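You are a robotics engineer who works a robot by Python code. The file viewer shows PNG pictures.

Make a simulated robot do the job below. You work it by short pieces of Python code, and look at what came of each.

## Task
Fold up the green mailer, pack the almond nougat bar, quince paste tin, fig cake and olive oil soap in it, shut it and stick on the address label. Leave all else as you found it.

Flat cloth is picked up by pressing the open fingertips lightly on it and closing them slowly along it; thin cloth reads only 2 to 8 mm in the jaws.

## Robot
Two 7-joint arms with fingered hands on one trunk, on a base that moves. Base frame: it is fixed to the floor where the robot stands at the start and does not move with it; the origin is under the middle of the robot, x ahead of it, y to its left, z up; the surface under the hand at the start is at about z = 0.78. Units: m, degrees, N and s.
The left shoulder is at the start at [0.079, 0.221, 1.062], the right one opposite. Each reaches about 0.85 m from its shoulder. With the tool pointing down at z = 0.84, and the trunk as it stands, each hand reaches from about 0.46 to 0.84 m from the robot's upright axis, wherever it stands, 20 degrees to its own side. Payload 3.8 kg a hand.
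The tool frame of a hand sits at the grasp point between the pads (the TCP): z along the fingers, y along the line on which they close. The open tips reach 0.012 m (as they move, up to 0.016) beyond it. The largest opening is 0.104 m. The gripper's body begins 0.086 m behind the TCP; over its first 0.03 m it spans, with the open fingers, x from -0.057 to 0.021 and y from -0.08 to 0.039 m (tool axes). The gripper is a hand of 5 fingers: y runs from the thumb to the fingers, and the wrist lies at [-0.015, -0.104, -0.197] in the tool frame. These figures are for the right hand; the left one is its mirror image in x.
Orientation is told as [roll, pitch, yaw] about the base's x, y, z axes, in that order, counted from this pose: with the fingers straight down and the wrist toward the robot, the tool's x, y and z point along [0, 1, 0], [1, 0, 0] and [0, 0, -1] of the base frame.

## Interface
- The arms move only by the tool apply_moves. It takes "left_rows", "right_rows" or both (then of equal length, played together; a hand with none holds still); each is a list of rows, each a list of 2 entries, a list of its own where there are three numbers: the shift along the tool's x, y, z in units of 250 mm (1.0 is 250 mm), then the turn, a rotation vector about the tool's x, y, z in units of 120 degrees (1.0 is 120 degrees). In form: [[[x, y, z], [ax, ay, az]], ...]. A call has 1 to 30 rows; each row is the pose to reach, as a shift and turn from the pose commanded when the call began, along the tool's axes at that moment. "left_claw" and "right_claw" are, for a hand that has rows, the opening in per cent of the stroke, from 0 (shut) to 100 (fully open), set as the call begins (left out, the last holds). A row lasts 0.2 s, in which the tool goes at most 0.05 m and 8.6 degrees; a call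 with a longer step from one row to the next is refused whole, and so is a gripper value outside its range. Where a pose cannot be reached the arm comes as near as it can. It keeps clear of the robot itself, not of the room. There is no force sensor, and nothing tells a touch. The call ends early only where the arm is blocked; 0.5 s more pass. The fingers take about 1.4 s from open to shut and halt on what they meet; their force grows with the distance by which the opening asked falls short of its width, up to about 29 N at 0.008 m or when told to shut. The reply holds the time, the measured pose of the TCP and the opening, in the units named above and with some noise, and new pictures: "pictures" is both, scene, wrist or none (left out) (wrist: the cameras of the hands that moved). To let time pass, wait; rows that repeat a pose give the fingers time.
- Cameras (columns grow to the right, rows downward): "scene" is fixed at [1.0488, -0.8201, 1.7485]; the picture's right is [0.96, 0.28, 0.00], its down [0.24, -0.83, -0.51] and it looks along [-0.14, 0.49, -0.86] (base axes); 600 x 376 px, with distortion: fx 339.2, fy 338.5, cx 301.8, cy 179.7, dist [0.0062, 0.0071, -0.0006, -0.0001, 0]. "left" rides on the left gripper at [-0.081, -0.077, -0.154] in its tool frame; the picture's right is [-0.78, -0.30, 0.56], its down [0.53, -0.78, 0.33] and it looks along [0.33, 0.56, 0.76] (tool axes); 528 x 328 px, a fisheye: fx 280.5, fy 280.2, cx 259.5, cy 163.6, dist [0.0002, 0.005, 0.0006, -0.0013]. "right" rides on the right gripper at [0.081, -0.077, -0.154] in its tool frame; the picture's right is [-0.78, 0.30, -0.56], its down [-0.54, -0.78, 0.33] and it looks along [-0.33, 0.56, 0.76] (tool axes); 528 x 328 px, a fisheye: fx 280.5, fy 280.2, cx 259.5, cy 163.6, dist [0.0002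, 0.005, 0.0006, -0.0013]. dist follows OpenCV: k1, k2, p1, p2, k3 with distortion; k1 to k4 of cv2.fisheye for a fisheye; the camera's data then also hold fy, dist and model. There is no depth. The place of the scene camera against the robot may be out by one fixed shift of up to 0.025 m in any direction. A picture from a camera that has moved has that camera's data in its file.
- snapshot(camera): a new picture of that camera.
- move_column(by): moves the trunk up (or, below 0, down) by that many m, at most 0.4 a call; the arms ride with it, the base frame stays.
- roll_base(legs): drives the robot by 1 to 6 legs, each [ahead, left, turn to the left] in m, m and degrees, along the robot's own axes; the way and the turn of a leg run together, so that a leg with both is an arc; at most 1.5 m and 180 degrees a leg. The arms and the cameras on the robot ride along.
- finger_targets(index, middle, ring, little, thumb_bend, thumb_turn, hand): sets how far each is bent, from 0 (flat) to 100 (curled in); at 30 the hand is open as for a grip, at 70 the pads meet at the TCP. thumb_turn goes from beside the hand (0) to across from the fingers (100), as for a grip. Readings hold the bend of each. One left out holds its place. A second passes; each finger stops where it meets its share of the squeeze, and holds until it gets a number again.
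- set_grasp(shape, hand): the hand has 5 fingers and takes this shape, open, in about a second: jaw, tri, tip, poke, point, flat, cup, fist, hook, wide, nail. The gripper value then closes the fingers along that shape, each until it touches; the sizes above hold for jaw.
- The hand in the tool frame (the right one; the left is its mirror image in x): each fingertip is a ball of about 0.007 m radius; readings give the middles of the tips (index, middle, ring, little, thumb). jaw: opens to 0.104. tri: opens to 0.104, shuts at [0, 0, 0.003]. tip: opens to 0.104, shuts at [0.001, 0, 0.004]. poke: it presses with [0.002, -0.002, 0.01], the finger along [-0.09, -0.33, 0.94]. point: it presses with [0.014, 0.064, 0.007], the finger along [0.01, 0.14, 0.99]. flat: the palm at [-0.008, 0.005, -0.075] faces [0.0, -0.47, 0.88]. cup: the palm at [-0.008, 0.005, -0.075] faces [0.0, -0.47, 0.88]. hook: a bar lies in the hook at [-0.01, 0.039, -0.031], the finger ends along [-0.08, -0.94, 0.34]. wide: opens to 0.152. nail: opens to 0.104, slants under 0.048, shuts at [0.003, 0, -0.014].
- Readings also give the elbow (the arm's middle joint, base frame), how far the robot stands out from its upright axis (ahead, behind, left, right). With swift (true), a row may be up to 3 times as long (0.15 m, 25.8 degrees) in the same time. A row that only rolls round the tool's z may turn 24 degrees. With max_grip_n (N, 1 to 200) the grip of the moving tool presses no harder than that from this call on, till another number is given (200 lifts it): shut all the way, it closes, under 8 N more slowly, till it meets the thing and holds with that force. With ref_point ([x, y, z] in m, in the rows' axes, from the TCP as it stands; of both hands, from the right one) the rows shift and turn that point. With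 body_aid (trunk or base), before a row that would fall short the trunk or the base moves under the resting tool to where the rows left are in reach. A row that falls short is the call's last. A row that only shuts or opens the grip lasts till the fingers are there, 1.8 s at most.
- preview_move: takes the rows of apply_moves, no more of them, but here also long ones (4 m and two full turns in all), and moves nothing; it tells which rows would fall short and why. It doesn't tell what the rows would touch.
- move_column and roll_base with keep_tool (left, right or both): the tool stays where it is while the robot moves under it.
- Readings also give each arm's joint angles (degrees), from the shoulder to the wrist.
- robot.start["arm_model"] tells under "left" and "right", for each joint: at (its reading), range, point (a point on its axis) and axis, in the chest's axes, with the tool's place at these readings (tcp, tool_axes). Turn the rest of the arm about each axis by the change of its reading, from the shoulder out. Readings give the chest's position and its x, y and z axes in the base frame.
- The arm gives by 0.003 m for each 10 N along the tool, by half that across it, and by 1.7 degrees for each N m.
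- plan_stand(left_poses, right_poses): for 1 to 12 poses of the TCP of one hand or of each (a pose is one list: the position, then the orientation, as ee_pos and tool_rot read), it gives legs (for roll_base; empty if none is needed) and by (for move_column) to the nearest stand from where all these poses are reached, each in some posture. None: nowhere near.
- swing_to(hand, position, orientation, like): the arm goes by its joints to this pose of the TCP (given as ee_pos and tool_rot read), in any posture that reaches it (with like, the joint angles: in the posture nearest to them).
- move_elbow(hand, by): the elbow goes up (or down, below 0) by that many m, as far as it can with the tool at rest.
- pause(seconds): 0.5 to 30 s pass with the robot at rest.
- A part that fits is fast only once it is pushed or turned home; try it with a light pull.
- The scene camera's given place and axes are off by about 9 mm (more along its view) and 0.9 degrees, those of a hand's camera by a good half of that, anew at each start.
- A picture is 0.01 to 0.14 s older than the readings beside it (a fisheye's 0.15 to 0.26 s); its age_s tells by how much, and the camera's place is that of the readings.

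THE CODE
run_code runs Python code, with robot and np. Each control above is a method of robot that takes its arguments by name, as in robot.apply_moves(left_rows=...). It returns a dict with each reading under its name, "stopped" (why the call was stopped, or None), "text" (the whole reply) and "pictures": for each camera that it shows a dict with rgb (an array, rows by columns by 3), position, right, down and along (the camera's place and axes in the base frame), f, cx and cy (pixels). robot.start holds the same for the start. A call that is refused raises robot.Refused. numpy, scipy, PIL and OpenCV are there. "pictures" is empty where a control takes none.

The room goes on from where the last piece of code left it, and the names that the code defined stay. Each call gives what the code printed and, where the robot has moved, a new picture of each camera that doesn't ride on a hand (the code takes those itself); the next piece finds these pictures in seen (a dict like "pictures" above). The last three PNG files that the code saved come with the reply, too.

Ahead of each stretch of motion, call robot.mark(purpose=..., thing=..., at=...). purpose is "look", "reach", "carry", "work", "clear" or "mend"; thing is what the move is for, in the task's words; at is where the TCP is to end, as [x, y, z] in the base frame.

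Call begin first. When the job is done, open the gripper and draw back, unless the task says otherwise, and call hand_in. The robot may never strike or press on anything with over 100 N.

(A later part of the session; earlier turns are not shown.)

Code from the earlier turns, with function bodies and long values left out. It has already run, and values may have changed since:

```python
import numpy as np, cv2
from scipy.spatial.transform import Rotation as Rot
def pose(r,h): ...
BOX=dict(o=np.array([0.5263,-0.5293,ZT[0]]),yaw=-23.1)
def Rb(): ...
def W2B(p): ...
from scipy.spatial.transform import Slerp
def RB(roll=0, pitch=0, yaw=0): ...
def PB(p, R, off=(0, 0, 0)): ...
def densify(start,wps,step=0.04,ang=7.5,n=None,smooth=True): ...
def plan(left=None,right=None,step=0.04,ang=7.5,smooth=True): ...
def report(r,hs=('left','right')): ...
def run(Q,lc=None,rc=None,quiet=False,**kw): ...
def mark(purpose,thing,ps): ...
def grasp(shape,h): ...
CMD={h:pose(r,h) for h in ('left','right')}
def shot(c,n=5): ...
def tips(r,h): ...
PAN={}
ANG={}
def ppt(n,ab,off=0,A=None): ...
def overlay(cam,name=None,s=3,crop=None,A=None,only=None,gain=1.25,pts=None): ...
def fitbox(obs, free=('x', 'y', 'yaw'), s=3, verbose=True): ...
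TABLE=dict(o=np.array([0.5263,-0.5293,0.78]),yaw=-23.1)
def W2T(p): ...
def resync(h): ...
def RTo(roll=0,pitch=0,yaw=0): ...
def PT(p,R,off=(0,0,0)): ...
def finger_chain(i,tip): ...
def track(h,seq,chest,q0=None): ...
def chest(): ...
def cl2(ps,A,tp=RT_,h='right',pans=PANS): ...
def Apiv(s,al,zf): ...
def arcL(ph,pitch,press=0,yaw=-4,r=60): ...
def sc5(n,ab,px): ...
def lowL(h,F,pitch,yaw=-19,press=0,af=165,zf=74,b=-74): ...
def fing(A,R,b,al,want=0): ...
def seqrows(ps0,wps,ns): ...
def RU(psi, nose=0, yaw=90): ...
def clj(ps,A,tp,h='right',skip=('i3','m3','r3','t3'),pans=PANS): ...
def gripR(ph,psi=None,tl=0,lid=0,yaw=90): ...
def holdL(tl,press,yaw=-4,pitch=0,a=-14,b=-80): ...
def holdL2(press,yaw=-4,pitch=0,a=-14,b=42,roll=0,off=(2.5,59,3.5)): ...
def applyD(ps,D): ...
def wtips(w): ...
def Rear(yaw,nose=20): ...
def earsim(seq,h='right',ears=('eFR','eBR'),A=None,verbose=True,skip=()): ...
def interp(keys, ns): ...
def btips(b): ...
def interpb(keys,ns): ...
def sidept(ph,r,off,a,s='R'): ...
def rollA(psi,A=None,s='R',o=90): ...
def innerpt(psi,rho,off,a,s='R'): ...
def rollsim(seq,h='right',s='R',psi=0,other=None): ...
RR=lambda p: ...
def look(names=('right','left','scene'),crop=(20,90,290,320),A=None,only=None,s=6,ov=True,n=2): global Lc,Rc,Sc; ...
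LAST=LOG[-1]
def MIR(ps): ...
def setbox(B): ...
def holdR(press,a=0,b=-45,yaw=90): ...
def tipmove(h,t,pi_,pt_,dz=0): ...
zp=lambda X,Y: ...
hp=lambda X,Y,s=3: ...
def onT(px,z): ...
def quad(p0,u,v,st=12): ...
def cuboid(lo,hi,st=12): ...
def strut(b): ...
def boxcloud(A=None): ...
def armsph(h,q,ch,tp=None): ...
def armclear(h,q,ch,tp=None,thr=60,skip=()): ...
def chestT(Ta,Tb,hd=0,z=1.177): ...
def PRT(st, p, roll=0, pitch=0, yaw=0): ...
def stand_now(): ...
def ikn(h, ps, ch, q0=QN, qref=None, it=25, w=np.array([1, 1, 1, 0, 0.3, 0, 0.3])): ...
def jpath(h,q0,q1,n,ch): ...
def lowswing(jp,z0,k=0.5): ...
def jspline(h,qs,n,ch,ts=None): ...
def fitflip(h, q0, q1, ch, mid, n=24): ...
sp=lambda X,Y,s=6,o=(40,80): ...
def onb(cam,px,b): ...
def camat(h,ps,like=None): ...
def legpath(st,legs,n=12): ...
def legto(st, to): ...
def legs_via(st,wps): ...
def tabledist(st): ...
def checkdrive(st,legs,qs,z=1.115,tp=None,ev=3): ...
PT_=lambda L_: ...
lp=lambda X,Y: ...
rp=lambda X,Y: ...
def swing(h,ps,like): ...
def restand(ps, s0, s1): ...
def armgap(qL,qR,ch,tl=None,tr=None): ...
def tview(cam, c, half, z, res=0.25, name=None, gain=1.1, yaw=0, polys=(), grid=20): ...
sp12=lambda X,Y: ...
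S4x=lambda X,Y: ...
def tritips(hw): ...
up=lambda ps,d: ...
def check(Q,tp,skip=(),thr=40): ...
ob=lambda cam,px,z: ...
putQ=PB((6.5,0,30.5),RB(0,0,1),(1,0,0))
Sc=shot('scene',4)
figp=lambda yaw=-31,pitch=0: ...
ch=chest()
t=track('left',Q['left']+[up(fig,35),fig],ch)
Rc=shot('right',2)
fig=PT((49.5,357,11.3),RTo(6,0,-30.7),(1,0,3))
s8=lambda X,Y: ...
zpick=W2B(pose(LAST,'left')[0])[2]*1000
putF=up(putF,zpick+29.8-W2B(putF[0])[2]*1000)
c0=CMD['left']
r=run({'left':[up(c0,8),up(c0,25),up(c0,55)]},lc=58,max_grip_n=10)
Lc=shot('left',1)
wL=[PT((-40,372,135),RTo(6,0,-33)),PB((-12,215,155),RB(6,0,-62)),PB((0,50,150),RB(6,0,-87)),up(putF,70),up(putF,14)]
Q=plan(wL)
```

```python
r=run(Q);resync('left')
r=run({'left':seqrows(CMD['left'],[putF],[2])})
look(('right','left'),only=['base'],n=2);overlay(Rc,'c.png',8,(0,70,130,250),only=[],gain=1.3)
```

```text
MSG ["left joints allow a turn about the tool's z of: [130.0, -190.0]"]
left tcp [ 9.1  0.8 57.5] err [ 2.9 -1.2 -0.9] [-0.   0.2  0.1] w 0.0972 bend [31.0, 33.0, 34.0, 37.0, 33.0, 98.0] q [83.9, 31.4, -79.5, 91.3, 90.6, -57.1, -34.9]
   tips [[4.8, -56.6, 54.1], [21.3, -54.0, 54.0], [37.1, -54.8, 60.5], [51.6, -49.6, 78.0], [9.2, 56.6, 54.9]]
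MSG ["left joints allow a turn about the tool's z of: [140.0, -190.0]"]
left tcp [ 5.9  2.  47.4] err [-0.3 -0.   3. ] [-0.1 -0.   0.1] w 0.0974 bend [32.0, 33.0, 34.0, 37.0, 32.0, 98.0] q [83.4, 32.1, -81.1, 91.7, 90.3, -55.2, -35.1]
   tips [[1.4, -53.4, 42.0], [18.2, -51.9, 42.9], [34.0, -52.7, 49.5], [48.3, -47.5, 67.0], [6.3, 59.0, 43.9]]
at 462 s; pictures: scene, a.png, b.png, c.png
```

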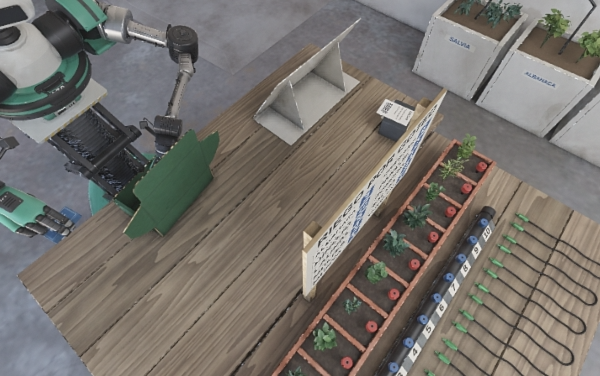

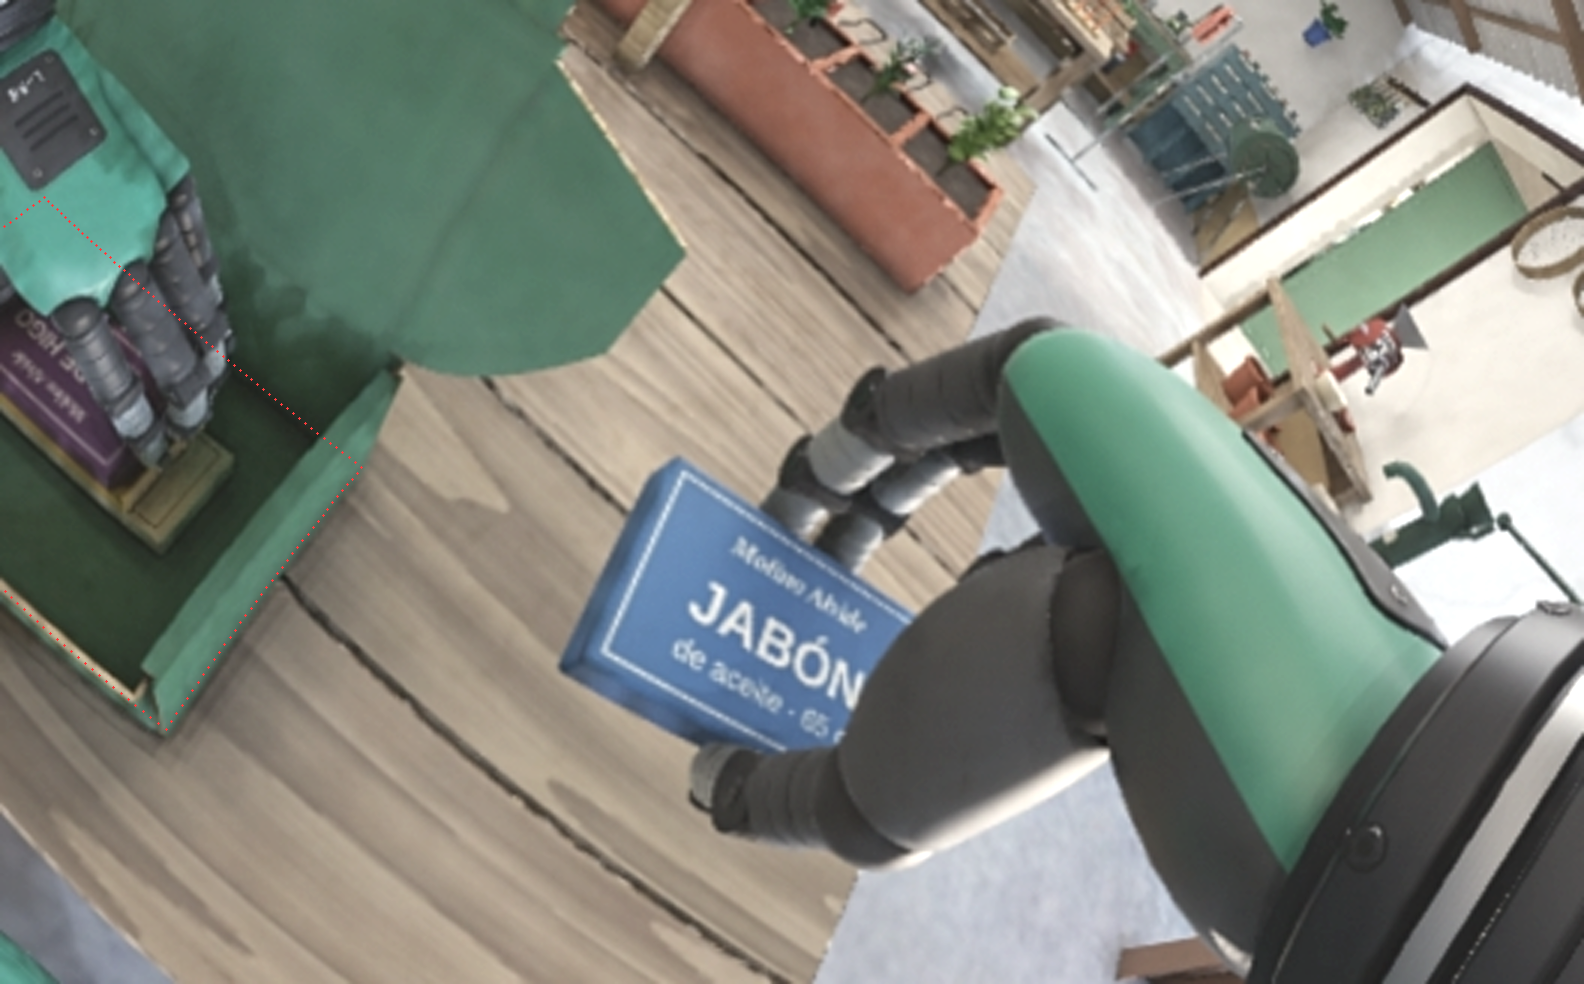

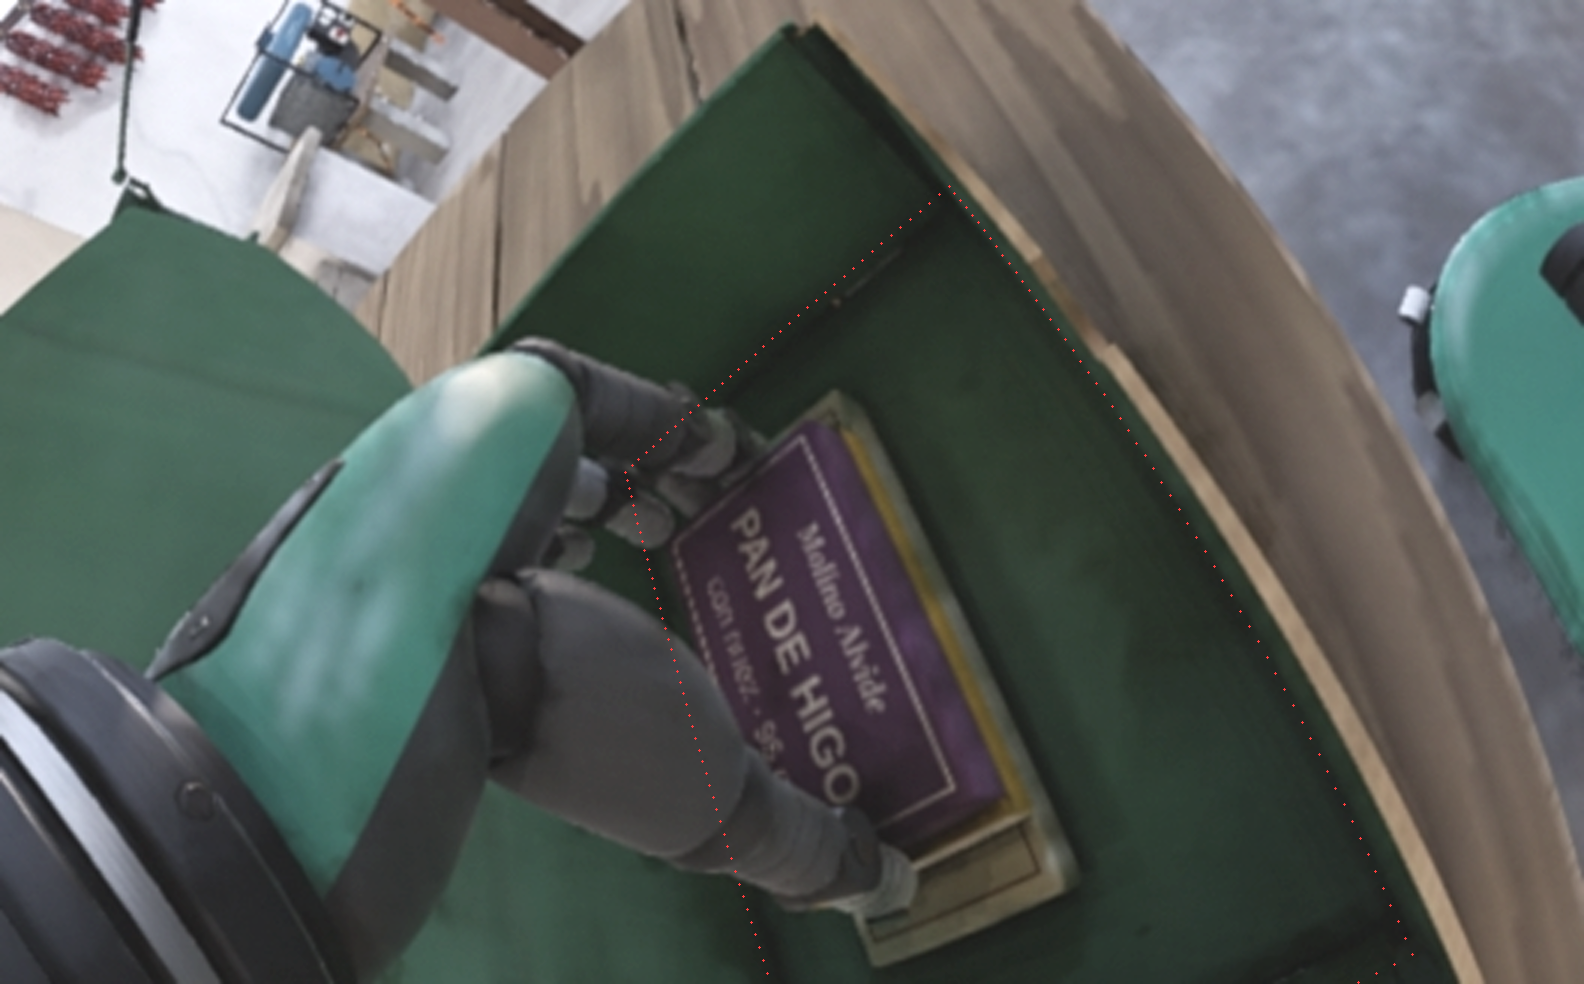

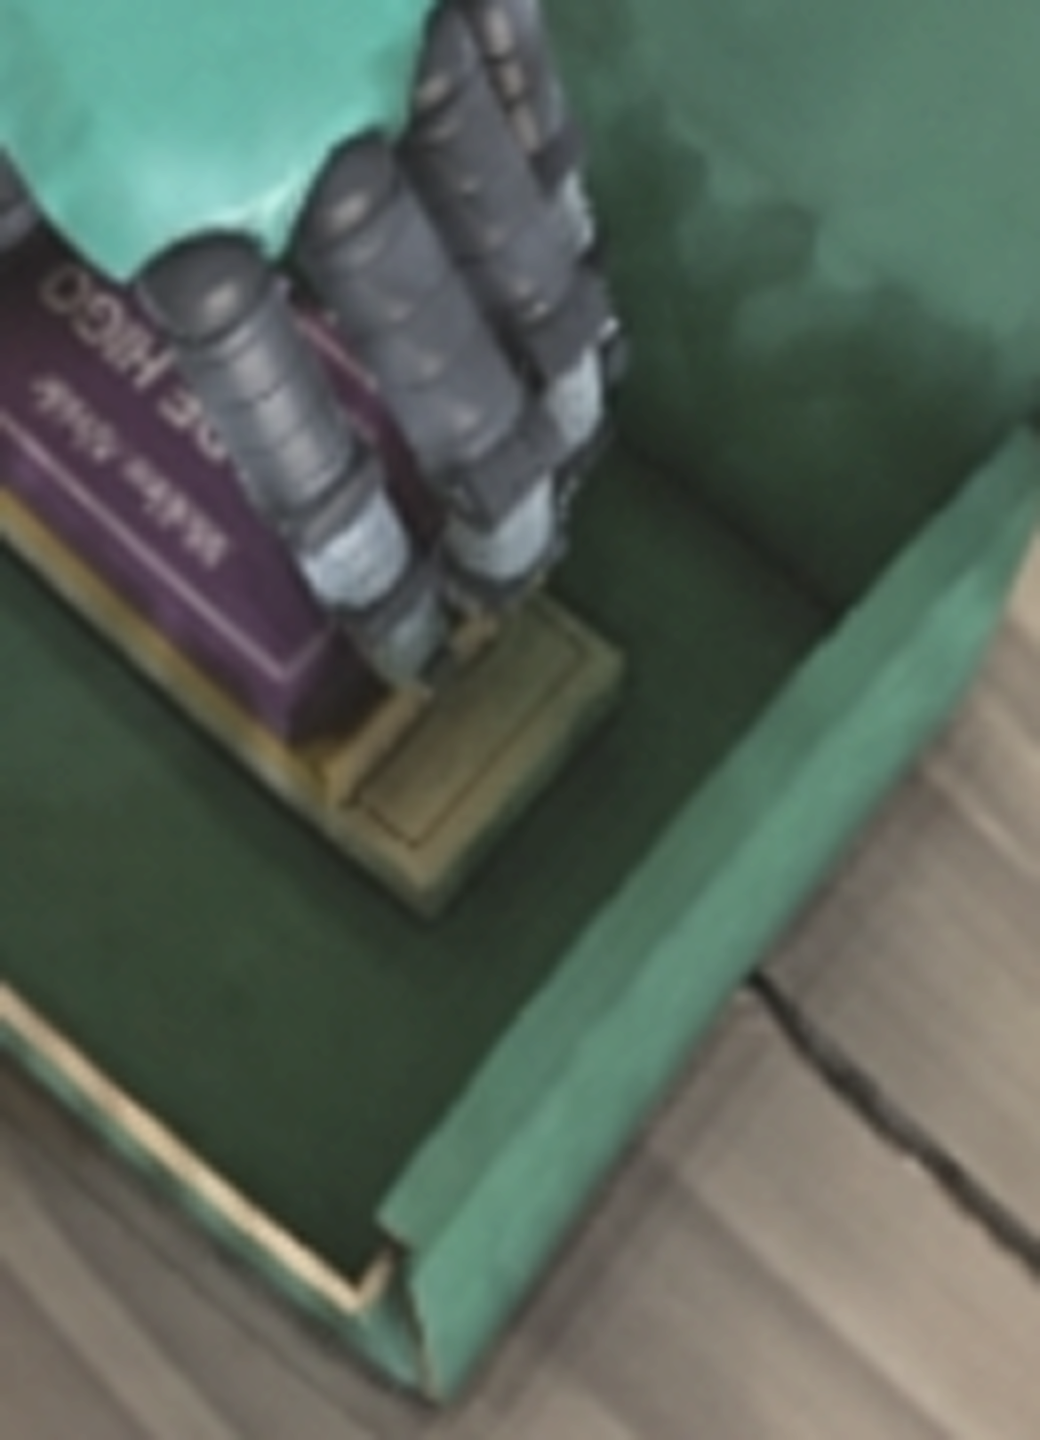

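```python
print(PAN['tuck'],PAN['dR'],PAN['lid'],PAN['B'],PAN['F'],ANG)
TO=np.array([[9,57,4],[-9,58,3.5],[-25,-7,-50],[-36.8,-9,-57],[0,-58.7,2.7]])
print(finger_chain(0,TO[0]),finger_chain(2,TO[2]))
ch=chest()
for yaw in (80,90,100):
    ps=PB((105,-172,143),Rear(yaw,20),(0,57,4))
    for h,p_ in (('right',ps),('left',MIR(ps))):
        t=ikn(h,p_,ch,q0=[30,45,-15,90,100,-50,20],qref=[30,45,-15,90,100,-50,20]);print(yaw,h,t,armclear(h,t[2],ch,TO,thr=60))
```

```text
('lid', (317, 0), (0, -1, 0), array([[ 317. , -108. ,    1.8],
       [ 380. , -108. ,    1.8],
       [ 394. ,  -95. ,    1.8],
       [ 394. ,   95. ,    1.8],
       [ 380. ,  108. ,    1.8],
       [ 317. ,  108. ,    1.8]])) ('lid', (0, -112), (-1, 0, 0), array([[ 165. , -112. ,    1.8],
       [ 168. , -126. ,    1.8],
       [ 178. , -145. ,    1.8],
       [ 195. , -163. ,    1.8],
       [ 230. , -187. ,    1.8],
       [ 286. , -187. ,    1.8],
       [ 310. , -112. ,    1.8]])) ('B', (163, 0), (0, -1, 0), array([[ 163. , -112. ,    1.8],
       [ 317. , -112. ,    1.8],
       [ 317. ,  112. ,    1.8],
       [ 163. ,  112. ,    1.8]])) ('base', (79.5, 0), (0, -1, 0), array([[  79.5, -121. ,    1.8],
       [ 163. , -121. ,    1.8],
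       [ 163. ,  121. ,    1.8],
       [  79.5,  121. ,    1.8]])) ('base', (-79.5, 0), (0, 1, 0), array([[ -79.5, -121. ,    1.8],
       [-163. , -121. ,    1.8],
       [-163. ,  -11. ,    1.8],
       [-153. ,    0. ,    1.8],
       [-163. ,   11. ,    1.8],
       [-163. ,  121. ,    1.8],
       [ -79.5,  121. ,    1.8]])) {'F': np.float64(83.92117029900615), 'rx': 0, 'ry': 0, 'tz': 0, 'B': 86, 'lid': np.float64(-4.0320704914730445), 'oR': 90, 'oL': 90, 'eFR': 90, 'eBR': 90, 'dR': 0, 'tilt': 0, 'dL': 0, 'sR': 90.0, 'iR': 90.0, 'eBL': 89, 'eFL': 89, 'sL': 90.0, 'iL': 90.0}
[array([ 12.,  17., -76.]), array([ 10.46808511,  49.23420472, -40.43377942]), array([  9.63829787,  57.99291064, -15.95347978]), array([ 9., 57.,  4.])] [array([-33.,  17., -78.]), array([-29.08163265,  21.34577557, -30.19713152]), array([-26.63265306,  -8.65405157, -30.09529148]), array([-25.,  -7., -50.])]
80 right (0, 0, [22, 52, -12, 106, 95, -36, 36]) ({'box': (np.str_('i2'), -3)}, [-417, -400, 151])
80 left (0, 0, [19, 48, -12, 114, 73, -33, 55]) ({'box': (np.str_('i2'), 3)}, [-522, 475, 133])
90 right (0, 0, [29, 47, -11, 95, 106, -50, 20]) ({'box': (np.str_('i2'), 5)}, [-392, -381, 143])
90 left (0, 0, [24, 50, -14, 106, 97, -40, 32]) ({'box': (np.str_('i2'), -1)}, [-507, 483, 145])
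100 right (0, 0, [37, 42, -12, 83, 110, -66, 11]) ({'box': (np.str_('i3'), 1)}, [-361, -358, 141])
100 left (0, 0, [31, 45, -13, 95, 106, -54, 19]) ({'box': (np.str_('i3'), 7)}, [-478, 469, 139])
at 462 s; pictures: none, as the robot has not moved
```

```python
mark('clear','fig cake',up(putF,100))
run({'left':[CMD['left']]},lc=73,quiet=True)
resync('left');resync('right');print(LAST['right_fingertips'])
putS=PB((7,2,55.5),RB(0,0,0),(-0.5,-2,0))
waitL=MIR(PB((85,-255,165),Rear(90,20),(0,57,4)))
wL=[up(putF,45),PB((0,30,135),RB(0,0,-88)),PB((-10,150,165),Slerp([0,1],Rot.from_matrix([RB(0,0,-88),waitL[1]]))(0.45).as_matrix()),waitL]
sL=densify(CMD['left'],wL)
wR=[PB((-5,-90,175),RB(0,-3,2)),up(putS,65),up(putS,14)]
sR=[CMD['right']]*4+densify(CMD['right'],wR)
n=max(len(sL),len(sR));print(len(sL),len(sR))
sL=densify(CMD['left'],wL,n=n);sR=[CMD['right']]*4+densify(CMD['right'],wR,n=n-4)
Q={'left':sL,'right':sR};check(Q,{'left':wtips(63),'right':tritips(32)},thr=25)
```

```text
MSG ["left joints allow a turn about the tool's z of: [140.0, -190.0]"]
[[0.0087, 0.0283, 0.0031], [-0.0079, 0.0277, 0.0041], [-0.0258, -0.0044, -0.0649], [-0.0376, -0.0054, -0.0696], [0.0011, -0.0346, 0.0033]]
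17 13
0 gap 184 | l [6, 2, 84]  {} | r [-21, -251, 232]  {}
1 gap 189 | l [2, 18, 123]  {} | r [-21, -251, 232]  {}
2 gap 209 | l [-1, 40, 140]  {} | r [-21, -251, 232]  {}
3 gap 228 | l [-4, 60, 148]  {} | r [-21, -251, 232]  {}
4 gap 219 | l [-6, 79, 154]  {} | r [-19, -226, 225]  {}
5 gap 219 | l [-7, 98, 159]  {} | r [-17, -202, 218]  {}
6 gap 209 | l [-9, 116, 162]  {} | r [-15, -177, 210]  {}
7 gap 218 | l [-10, 133, 164]  {'box': ('l2', 20)} | r [-12, -154, 202]  {}
8 gap 212 | l [-10, 150, 165]  {'box': ('l2', 22)} | r [-10, -130, 192]  {}
9 gap 203 | l [-9, 165, 165]  {'box': ('l2', 19)} | r [-7, -107, 183]  {}
10 gap 196 | l [-7, 180, 166]  {'box': ('l3', 14)} | r [-4, -84, 172]  {}
11 gap 182 | l [-4, 195, 166]  {'box': ('r2', 19)} | r [0, -56, 162]  {}
12 gap 186 | l [1, 209, 166]  {'box': ('r3', 21)} | r [4, -28, 150]  {}
13 gap 180 | l [6, 222, 166]  {} | r [8, -6, 137]  {}
14 gap 174 | l [13, 235, 166]  {} | r [9, 2, 120]  {}
15 gap 166 | l [20, 247, 166]  {} | r [9, 2, 98]  {'box': ('m1', 22)}
16 gap 159 | l [28, 259, 166]  {} | r [9, 2, 70]  {'box': ('m1', 20)}
{'left': [53, 83, -57, 104, 161, -28, -9], 'right': [68, 27, -66, 109, 30, -91, 65]}
every row is in reach
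at 463 s; pictures: scene
```

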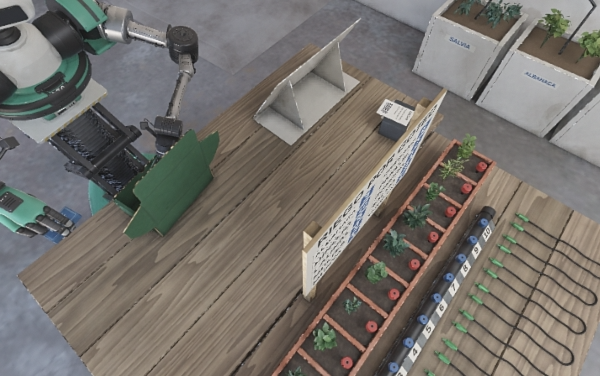

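```python
wL[2]=(wL[2][0]+Rb()@[-0.015,0.01,0],wL[2][1])
Q['left']=densify(CMD['left'],wL,n=n)
mark('carry','olive oil soap',putS)
r=run(Q);resync('right')
r=run({'right':seqrows(CMD['right'],[putS],[2])})
look(('right','left'),only=['base','lid','dL','dR','tuck'],n=2)
```

```text
MSG ["left joints allow a turn about the tool's z of: [0.0, 0.0]", "right joints allow a turn about the tool's z of: [120.0, -210.0]"]
left tcp [ 26.8 259.3 164.9] err [-1.2  0.6 -1.5] [ 0.1 -0.4 -0.3] w 0.1089 bend [30.0, 28.0, 28.0, 27.0, 38.0, 97.0] q [57.4, 84.2, -61.4, 104.5, 163.5, -28.2, -11.2]
   tips [[84.9, 254.6, 170.9], [89.0, 261.9, 155.5], [89.2, 270.9, 141.8], [87.0, 294.4, 134.1], [-37.5, 260.2, 166.0]]
right tcp [ 7.1  2.3 67.2] err [-1.9 -0.2 -2.3] [0.1 0.  0.2] w 0.0439 bend [54.0, 54.0, 100.0, 100.0, 51.0, 100.0] q [68.0, 27.7, -65.9, 109.7, 30.2, -90.7, 64.8]
   tips [[33.7, 13.2, 64.2], [34.2, -5.0, 63.7], [2.2, -23.2, 132.7], [1.3, -35.0, 137.3], [-27.1, 3.0, 64.7]]
MSG ["right joints allow a turn about the tool's z of: [120.0, -210.0]"]
right tcp [11.9  3.2 59.5] err [2.9 0.7 4. ] [ 0.2 -0.3  0.2] w 0.0446 bend [54.0, 54.0, 100.0, 100.0, 51.0, 100.0] q [67.3, 27.6, -66.4, 108.6, 29.2, -89.3, 64.8]
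   tips [[38.7, 10.6, 55.9], [38.9, -5.2, 55.7], [6.5, -23.4, 124.5], [5.5, -35.2, 129.2], [-23.4, 3.4, 56.2]]
at 468 s; pictures: scene, a.png, b.png
```

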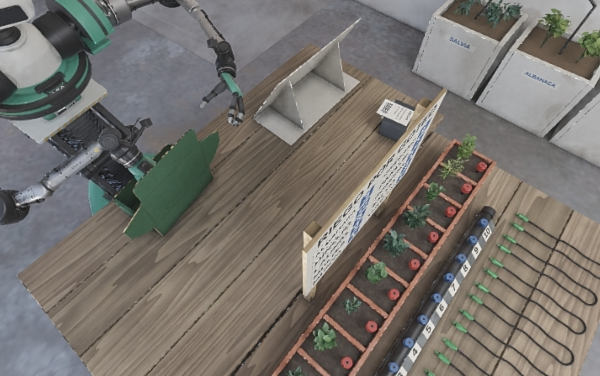

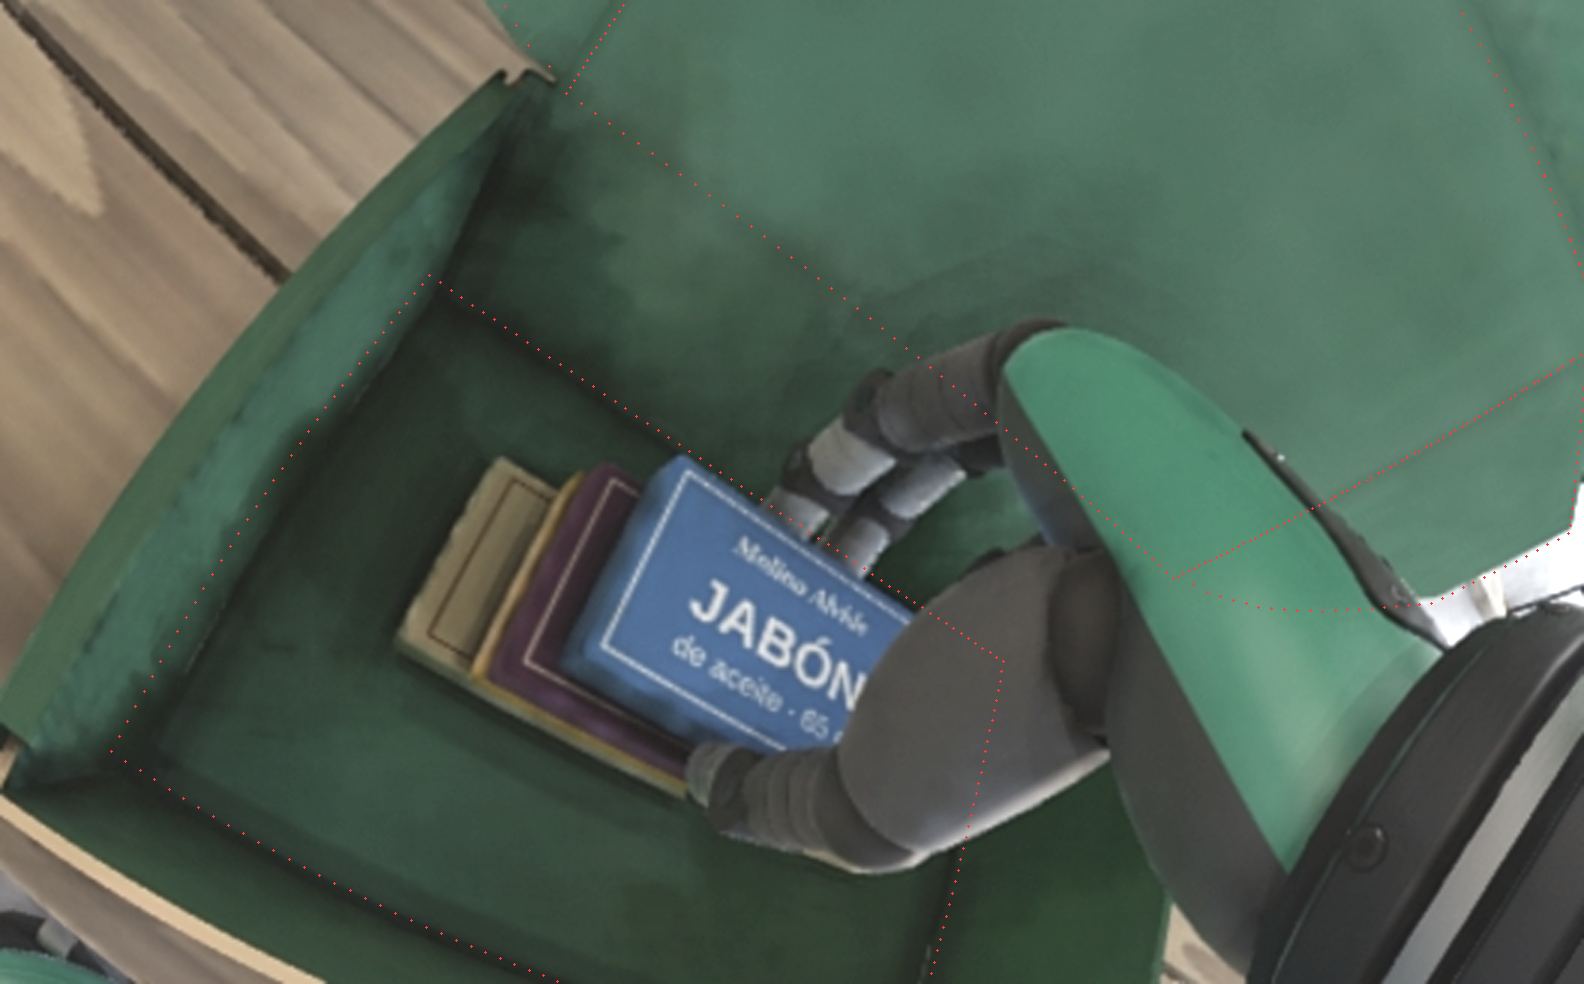

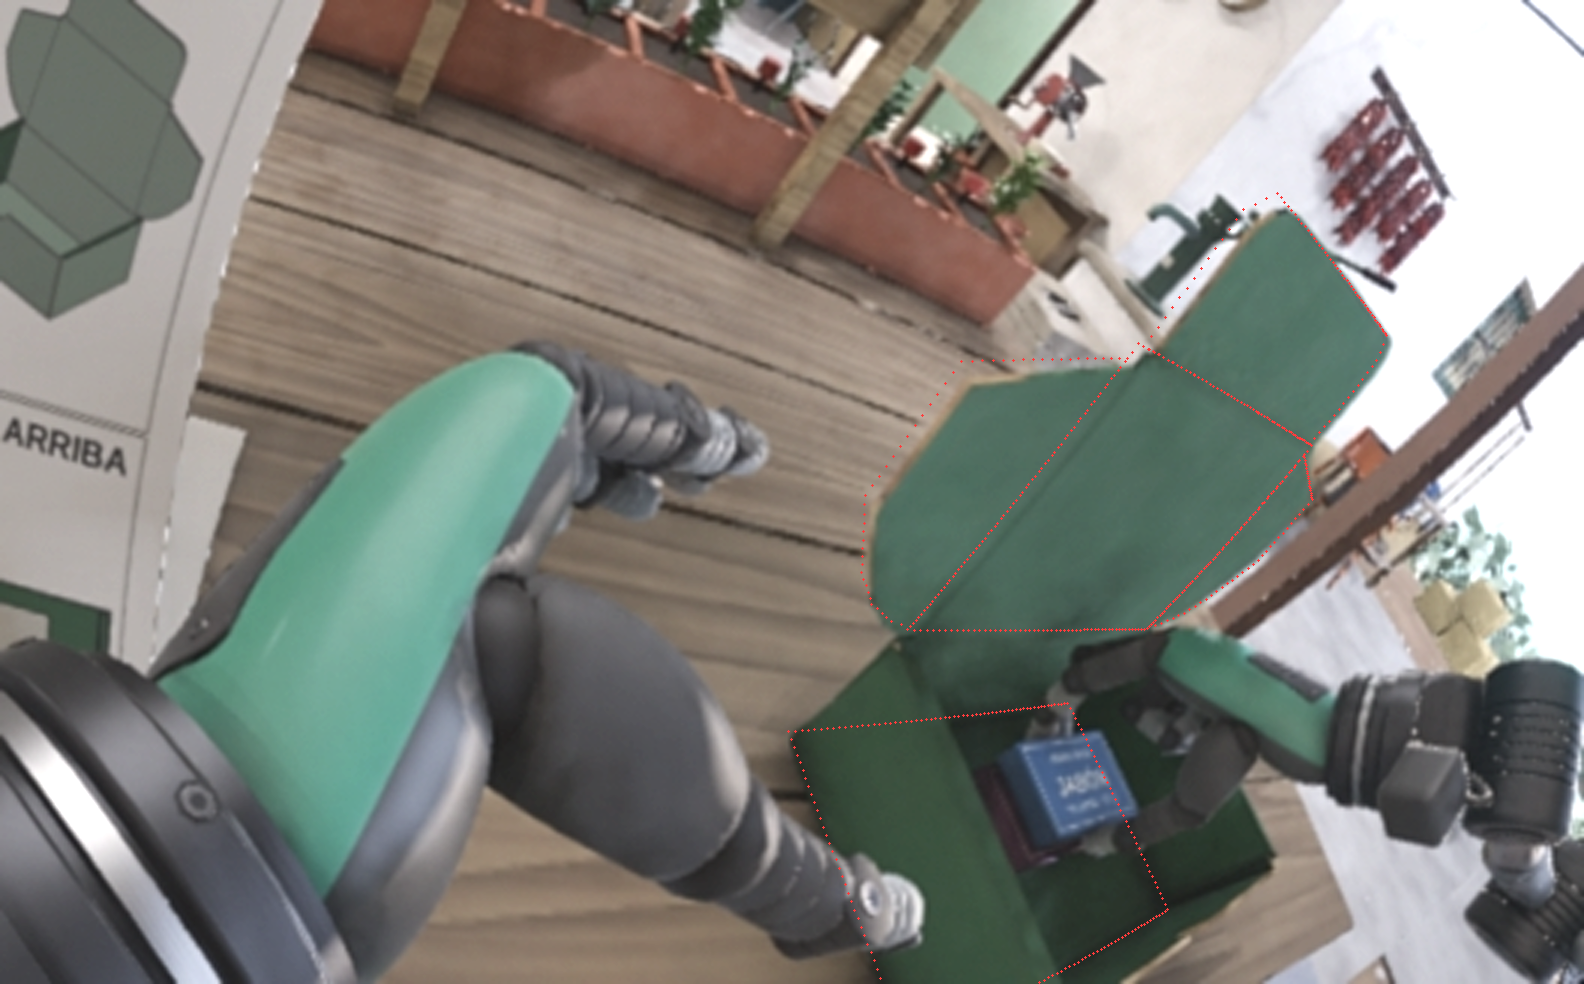

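```python
mark('clear','olive oil soap',up(putS,100))
run({'right':[CMD['right']]},rc=56,quiet=True);resync('right')
print(ppt('tuck',[(317,0),(372,0),(394,0)]))
preT=PB((108,0,345),RB(0,-14,0))
wR=[up(putS,50),PB((8,0,200),RB(0,-4,0)),PB((35,0,315),RB(0,-10,0)),PB((75,0,345),RB(0,-13,0)),preT]
Q=plan(right=wR);check(Q,{'right':tritips(36)},thr=30)
```

```text
MSG ["right joints allow a turn about the tool's z of: [120.0, -210.0]"]
[[106.84268015   0.         237.58586027]
 [114.52768536   0.         292.04631101]
 [117.60168745   0.         313.83049131]]
0 gap 170 | r [9, 3, 94]  {'box': ('m2', 18)}
1 gap 184 | r [9, 2, 133]  {'box': ('m2', 27)}
2 gap 217 | r [8, 1, 171]  {}
3 gap 239 | r [8, 0, 209]  {}
4 gap 244 | r [13, 0, 250]  {}
5 gap 258 | r [24, 0, 288]  {}
6 gap 275 | r [38, 0, 320]  {'box': ('m2', 25)}
7 gap 292 | r [70, 0, 344]  {}
8 gap 289 | r [108, 0, 345]  {}
{'right': [97, 16, -53, 88, 38, -96, 49]}
every row is in reach
at 470 s; pictures: scene
```

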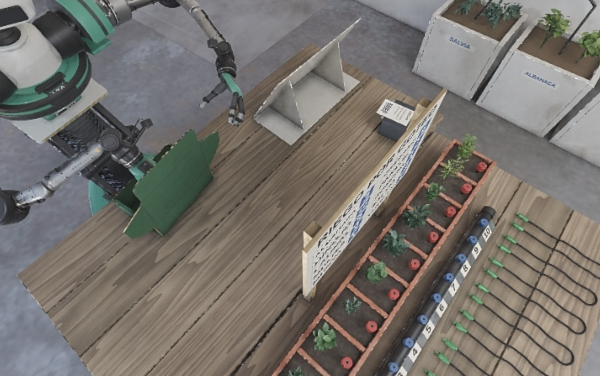

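```python
mark('reach','green mailer: tuck flap',PB((114,0,292),RB(0,-14,0)))
r=run(Q)
look(('right','left','scene'),crop=(90,110,250,250),s=9,only=['base','F','B','lid','dL','dR','tuck','sL','sR'],n=4)
```

```text
MSG ["right joints allow a turn about the tool's z of: [90.0, -110.0]"]
right tcp [109.    0.6 345.4] err [1.  0.6 0.4] [-0.3  0.2 -0.4] w 0.0593 bend [47.0, 48.0, 95.0, 96.0, 47.0, 100.0] q [97.3, 15.0, -53.6, 86.6, 37.6, -96.6, 48.8]
   tips [[145.4, 10.1, 349.3], [145.5, -6.8, 350.1], [89.1, -23.1, 397.6], [86.2, -34.1, 404.0], [74.8, 1.3, 334.0]]
at 473 s; pictures: scene, a.png, b.png, c.png
```

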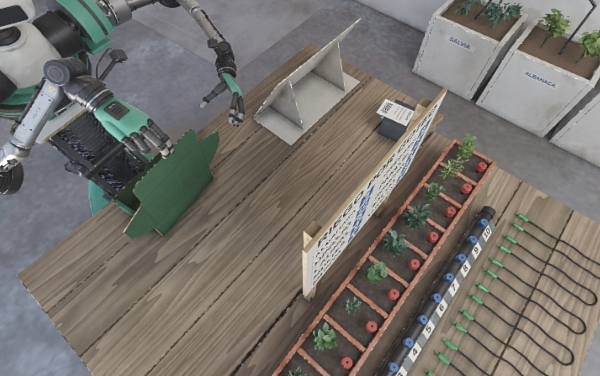

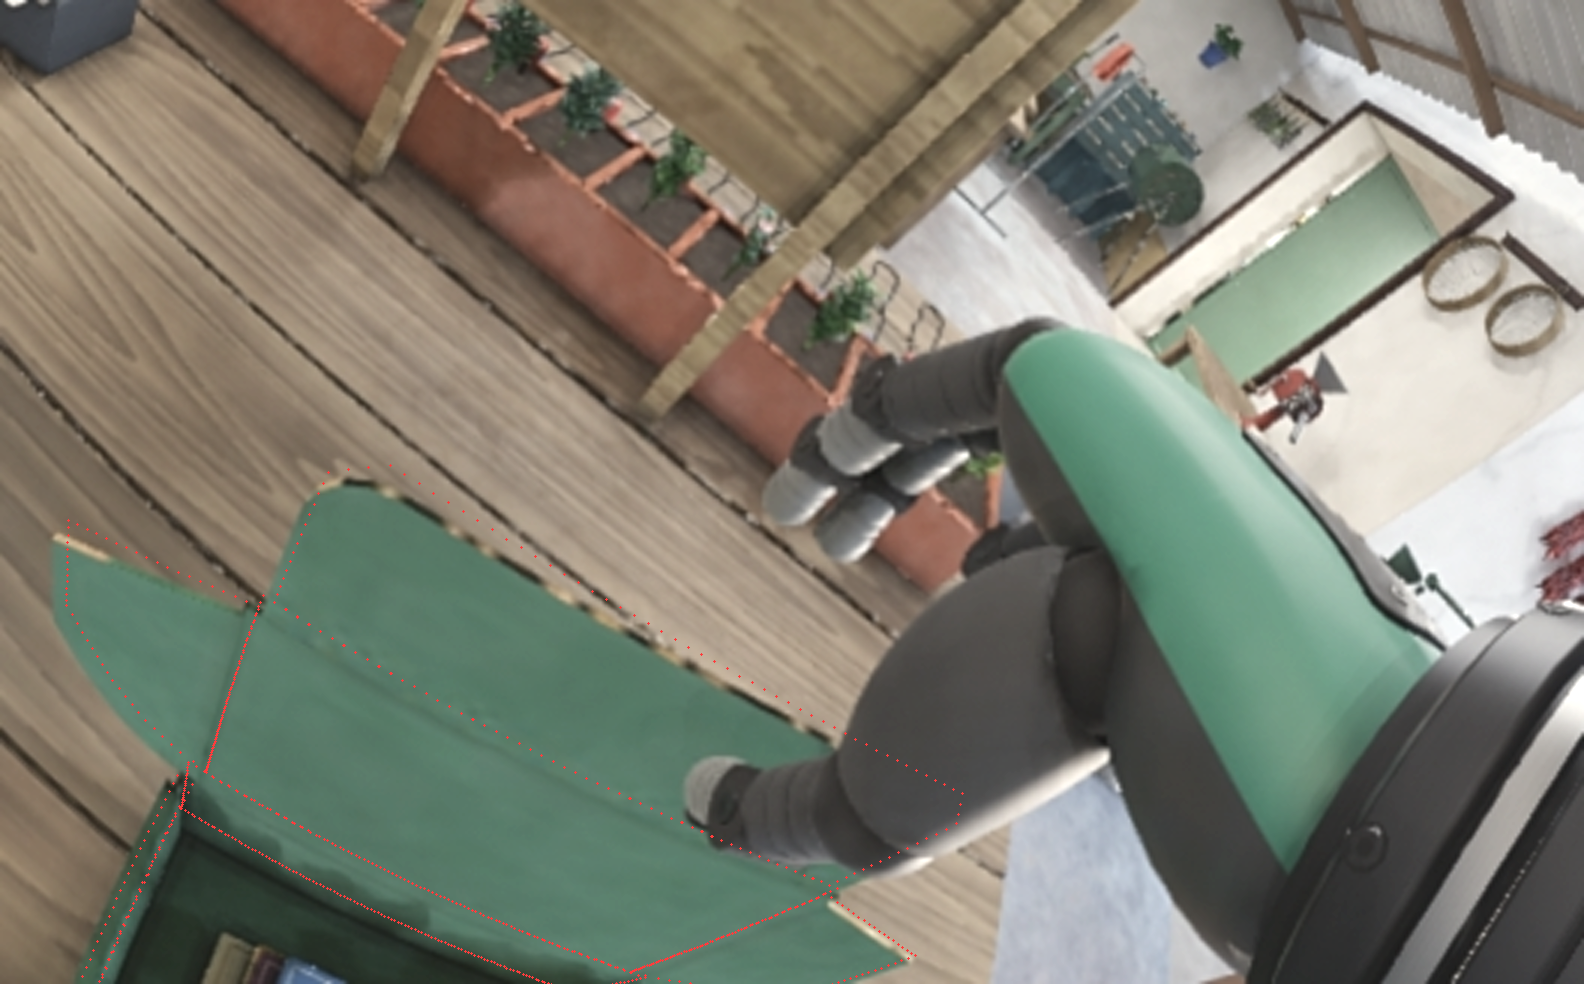

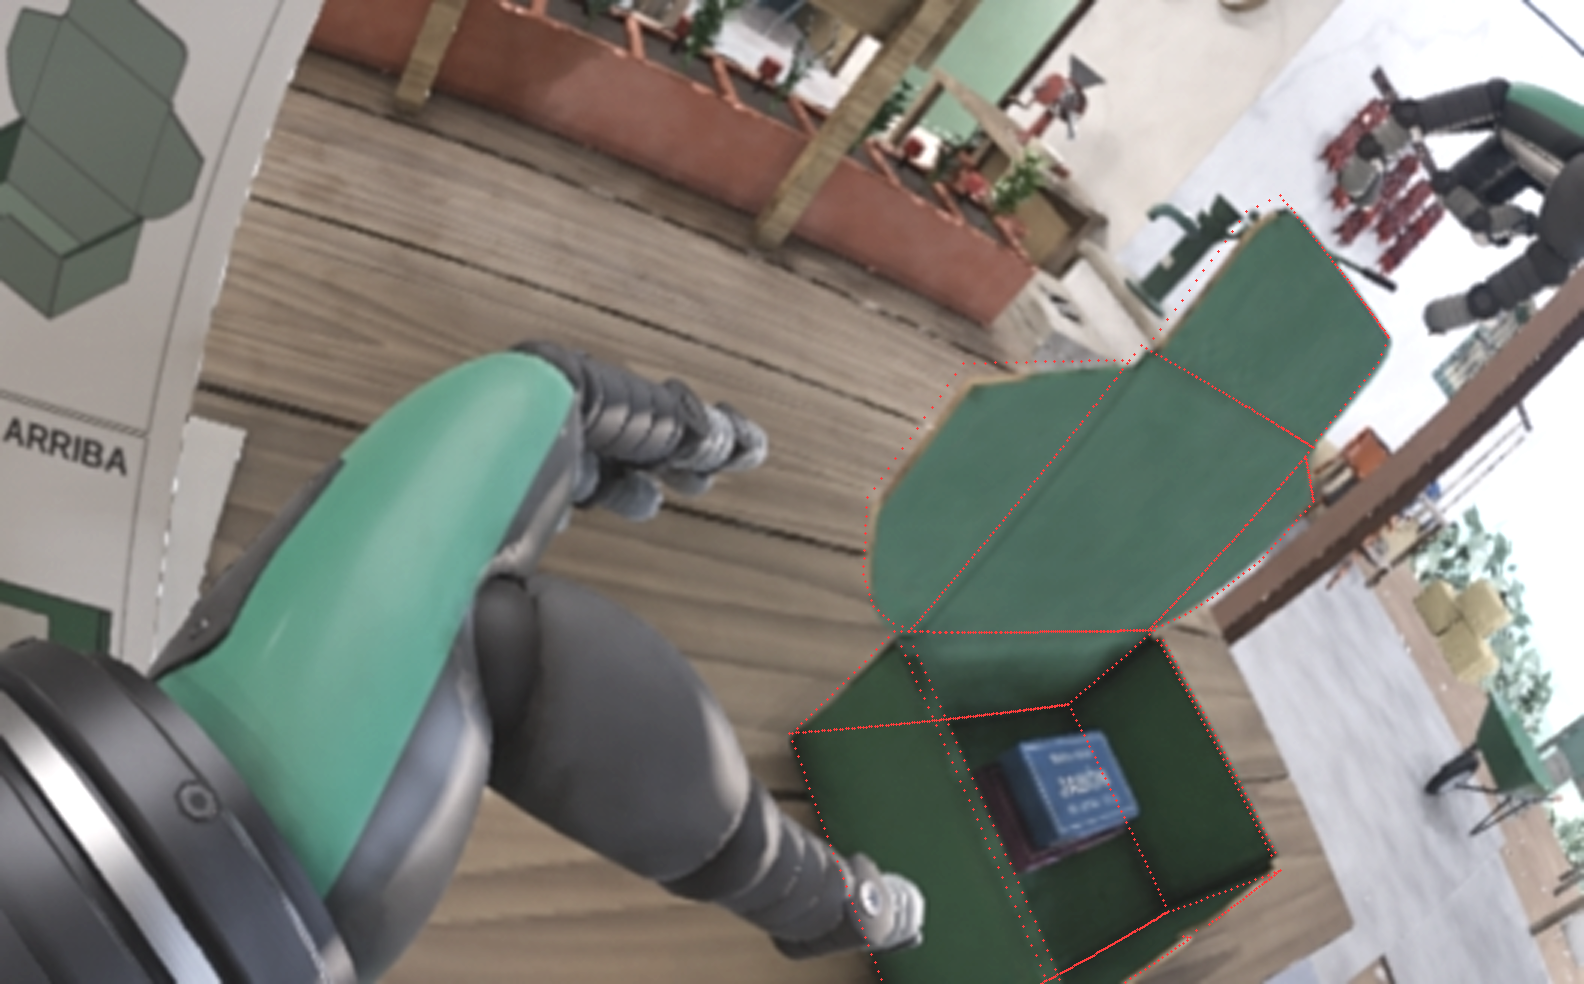

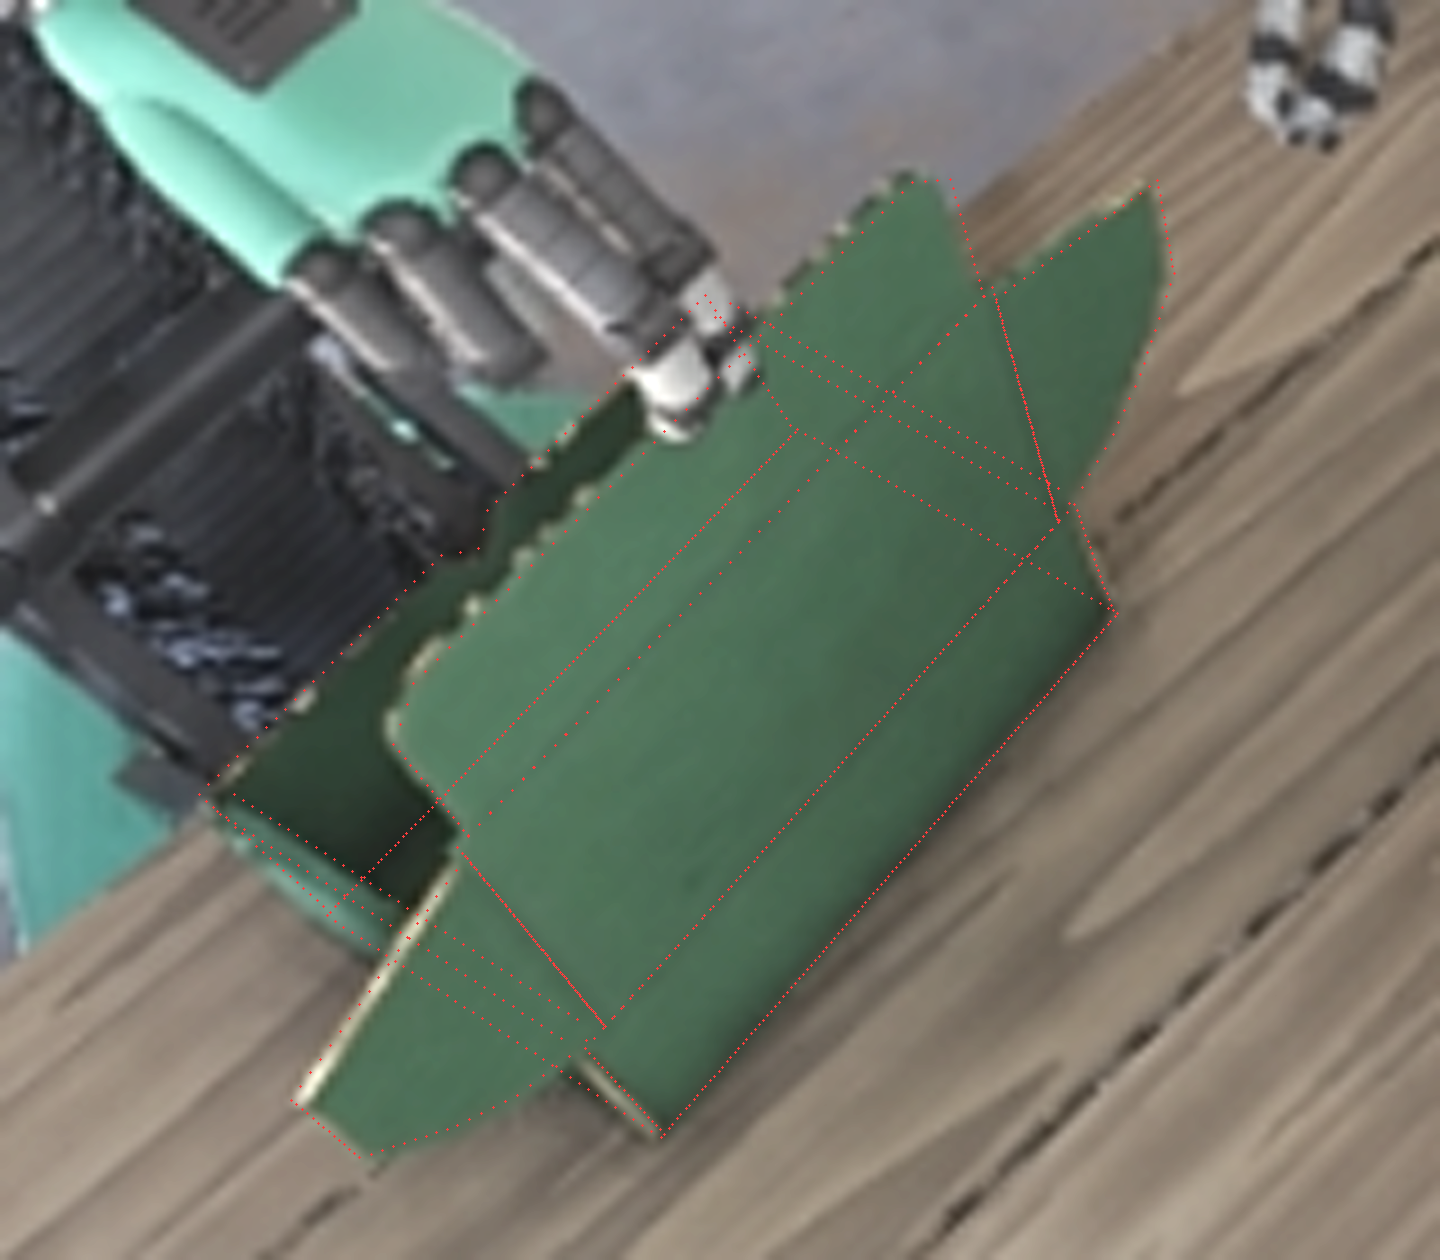

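```python
o9=(90,110)
obs=[(Rc,'dL',(286,187),(55,538)),(Rc,'dR',(286,-187),(910,958)),(Rc,'dR',(310,-112),(830,903)),(Rc,'dL',(310,112),(247,610)),(Rc,'tuck',(394,95),(372,483)),
 (Lc,'dL',(286,187),(972,385)),(Lc,'dL',(230,187),(878,500)),(Lc,'dL',(310,112),(1135,366)),(Lc,'tuck',(394,95),(1283,210)),(Lc,'tuck',(394,-95),(1390,342)),(Lc,'base',(80.5,123.5),(792,735)),(Lc,'F',(-163,-121),(1277,868)),
 (Sc,'base',(80.5,123.5),(1115,610),9,o9),(Sc,'base',(80.5,-123.5),(662,1137),9,o9),(Sc,'dR',(286,-187),(298,1100),9,o9),(Sc,'dL',(286,187),(1152,186),9,o9)]
ANG['tuck']=0
fitbox(obs,free=('x','y','yaw','B','lid','tuck','dL','dR','F'));print(W2T(BOX['o']),BOX['yaw']-TABLE['yaw']);report(LAST)
print(ppt('tuck',[(317,0),(372,0),(394,0)]))
```

```text
{'x': 480.7, 'y': -436.5, 'yaw': -14.2, 'B': 75.3, 'lid': 13.4, 'tuck': -5.9, 'dL': 4.7, 'dR': 0.8, 'F': 85.7} res px [-0.2, -0.0, 0.7, -0.3, -3.0, -0.8, 1.0, 2.3, 1.0, -0.3, -0.3, -0.5, -4.6, 1.1, -0.9, 1.2, 1.6, -1.4, 0.8, 0.6, -1.4, 0.1, 0.9, -0.3, 0.2, -0.2, -0.3, 0.1, -0.6, -0.2, -1.4, -1.6]
[-78.31470523  67.48774835   1.8       ] 8.85483564587963
left tcp [ 30.3 258.9 167. ] err [-0.6  0.4  0.6] [ 0.1 -0.3 -0.2] w 0.11 bend [29.0, 28.0, 28.0, 27.0, 38.0, 97.0] q [57.4, 84.1, -61.5, 104.5, 163.5, -28.2, -11.3]
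   tips [[89.5, 253.9, 172.4], [92.9, 260.6, 156.2], [93.1, 269.6, 142.5], [91.1, 293.2, 134.8], [-33.6, 259.6, 166.8]]
right tcp [110.7  -0.1 345.4] err [1.  0.6 0.4] [-0.3  0.2 -0.4] w 0.0593 bend [47.0, 48.0, 95.0, 96.0, 47.0, 100.0] q [97.3, 15.0, -53.6, 86.6, 37.6, -96.6, 48.8]
   tips [[147.1, 9.3, 349.3], [147.1, -7.6, 350.1], [90.7, -23.6, 397.6], [87.6, -34.7, 404.0], [76.5, 0.8, 334.0]]
[[104.1312914    0.         236.53602422]
 [111.02533888   0.         291.10224188]
 [113.78295787   0.         312.92872894]]
at 473 s; pictures: none, as the robot has not moved
```

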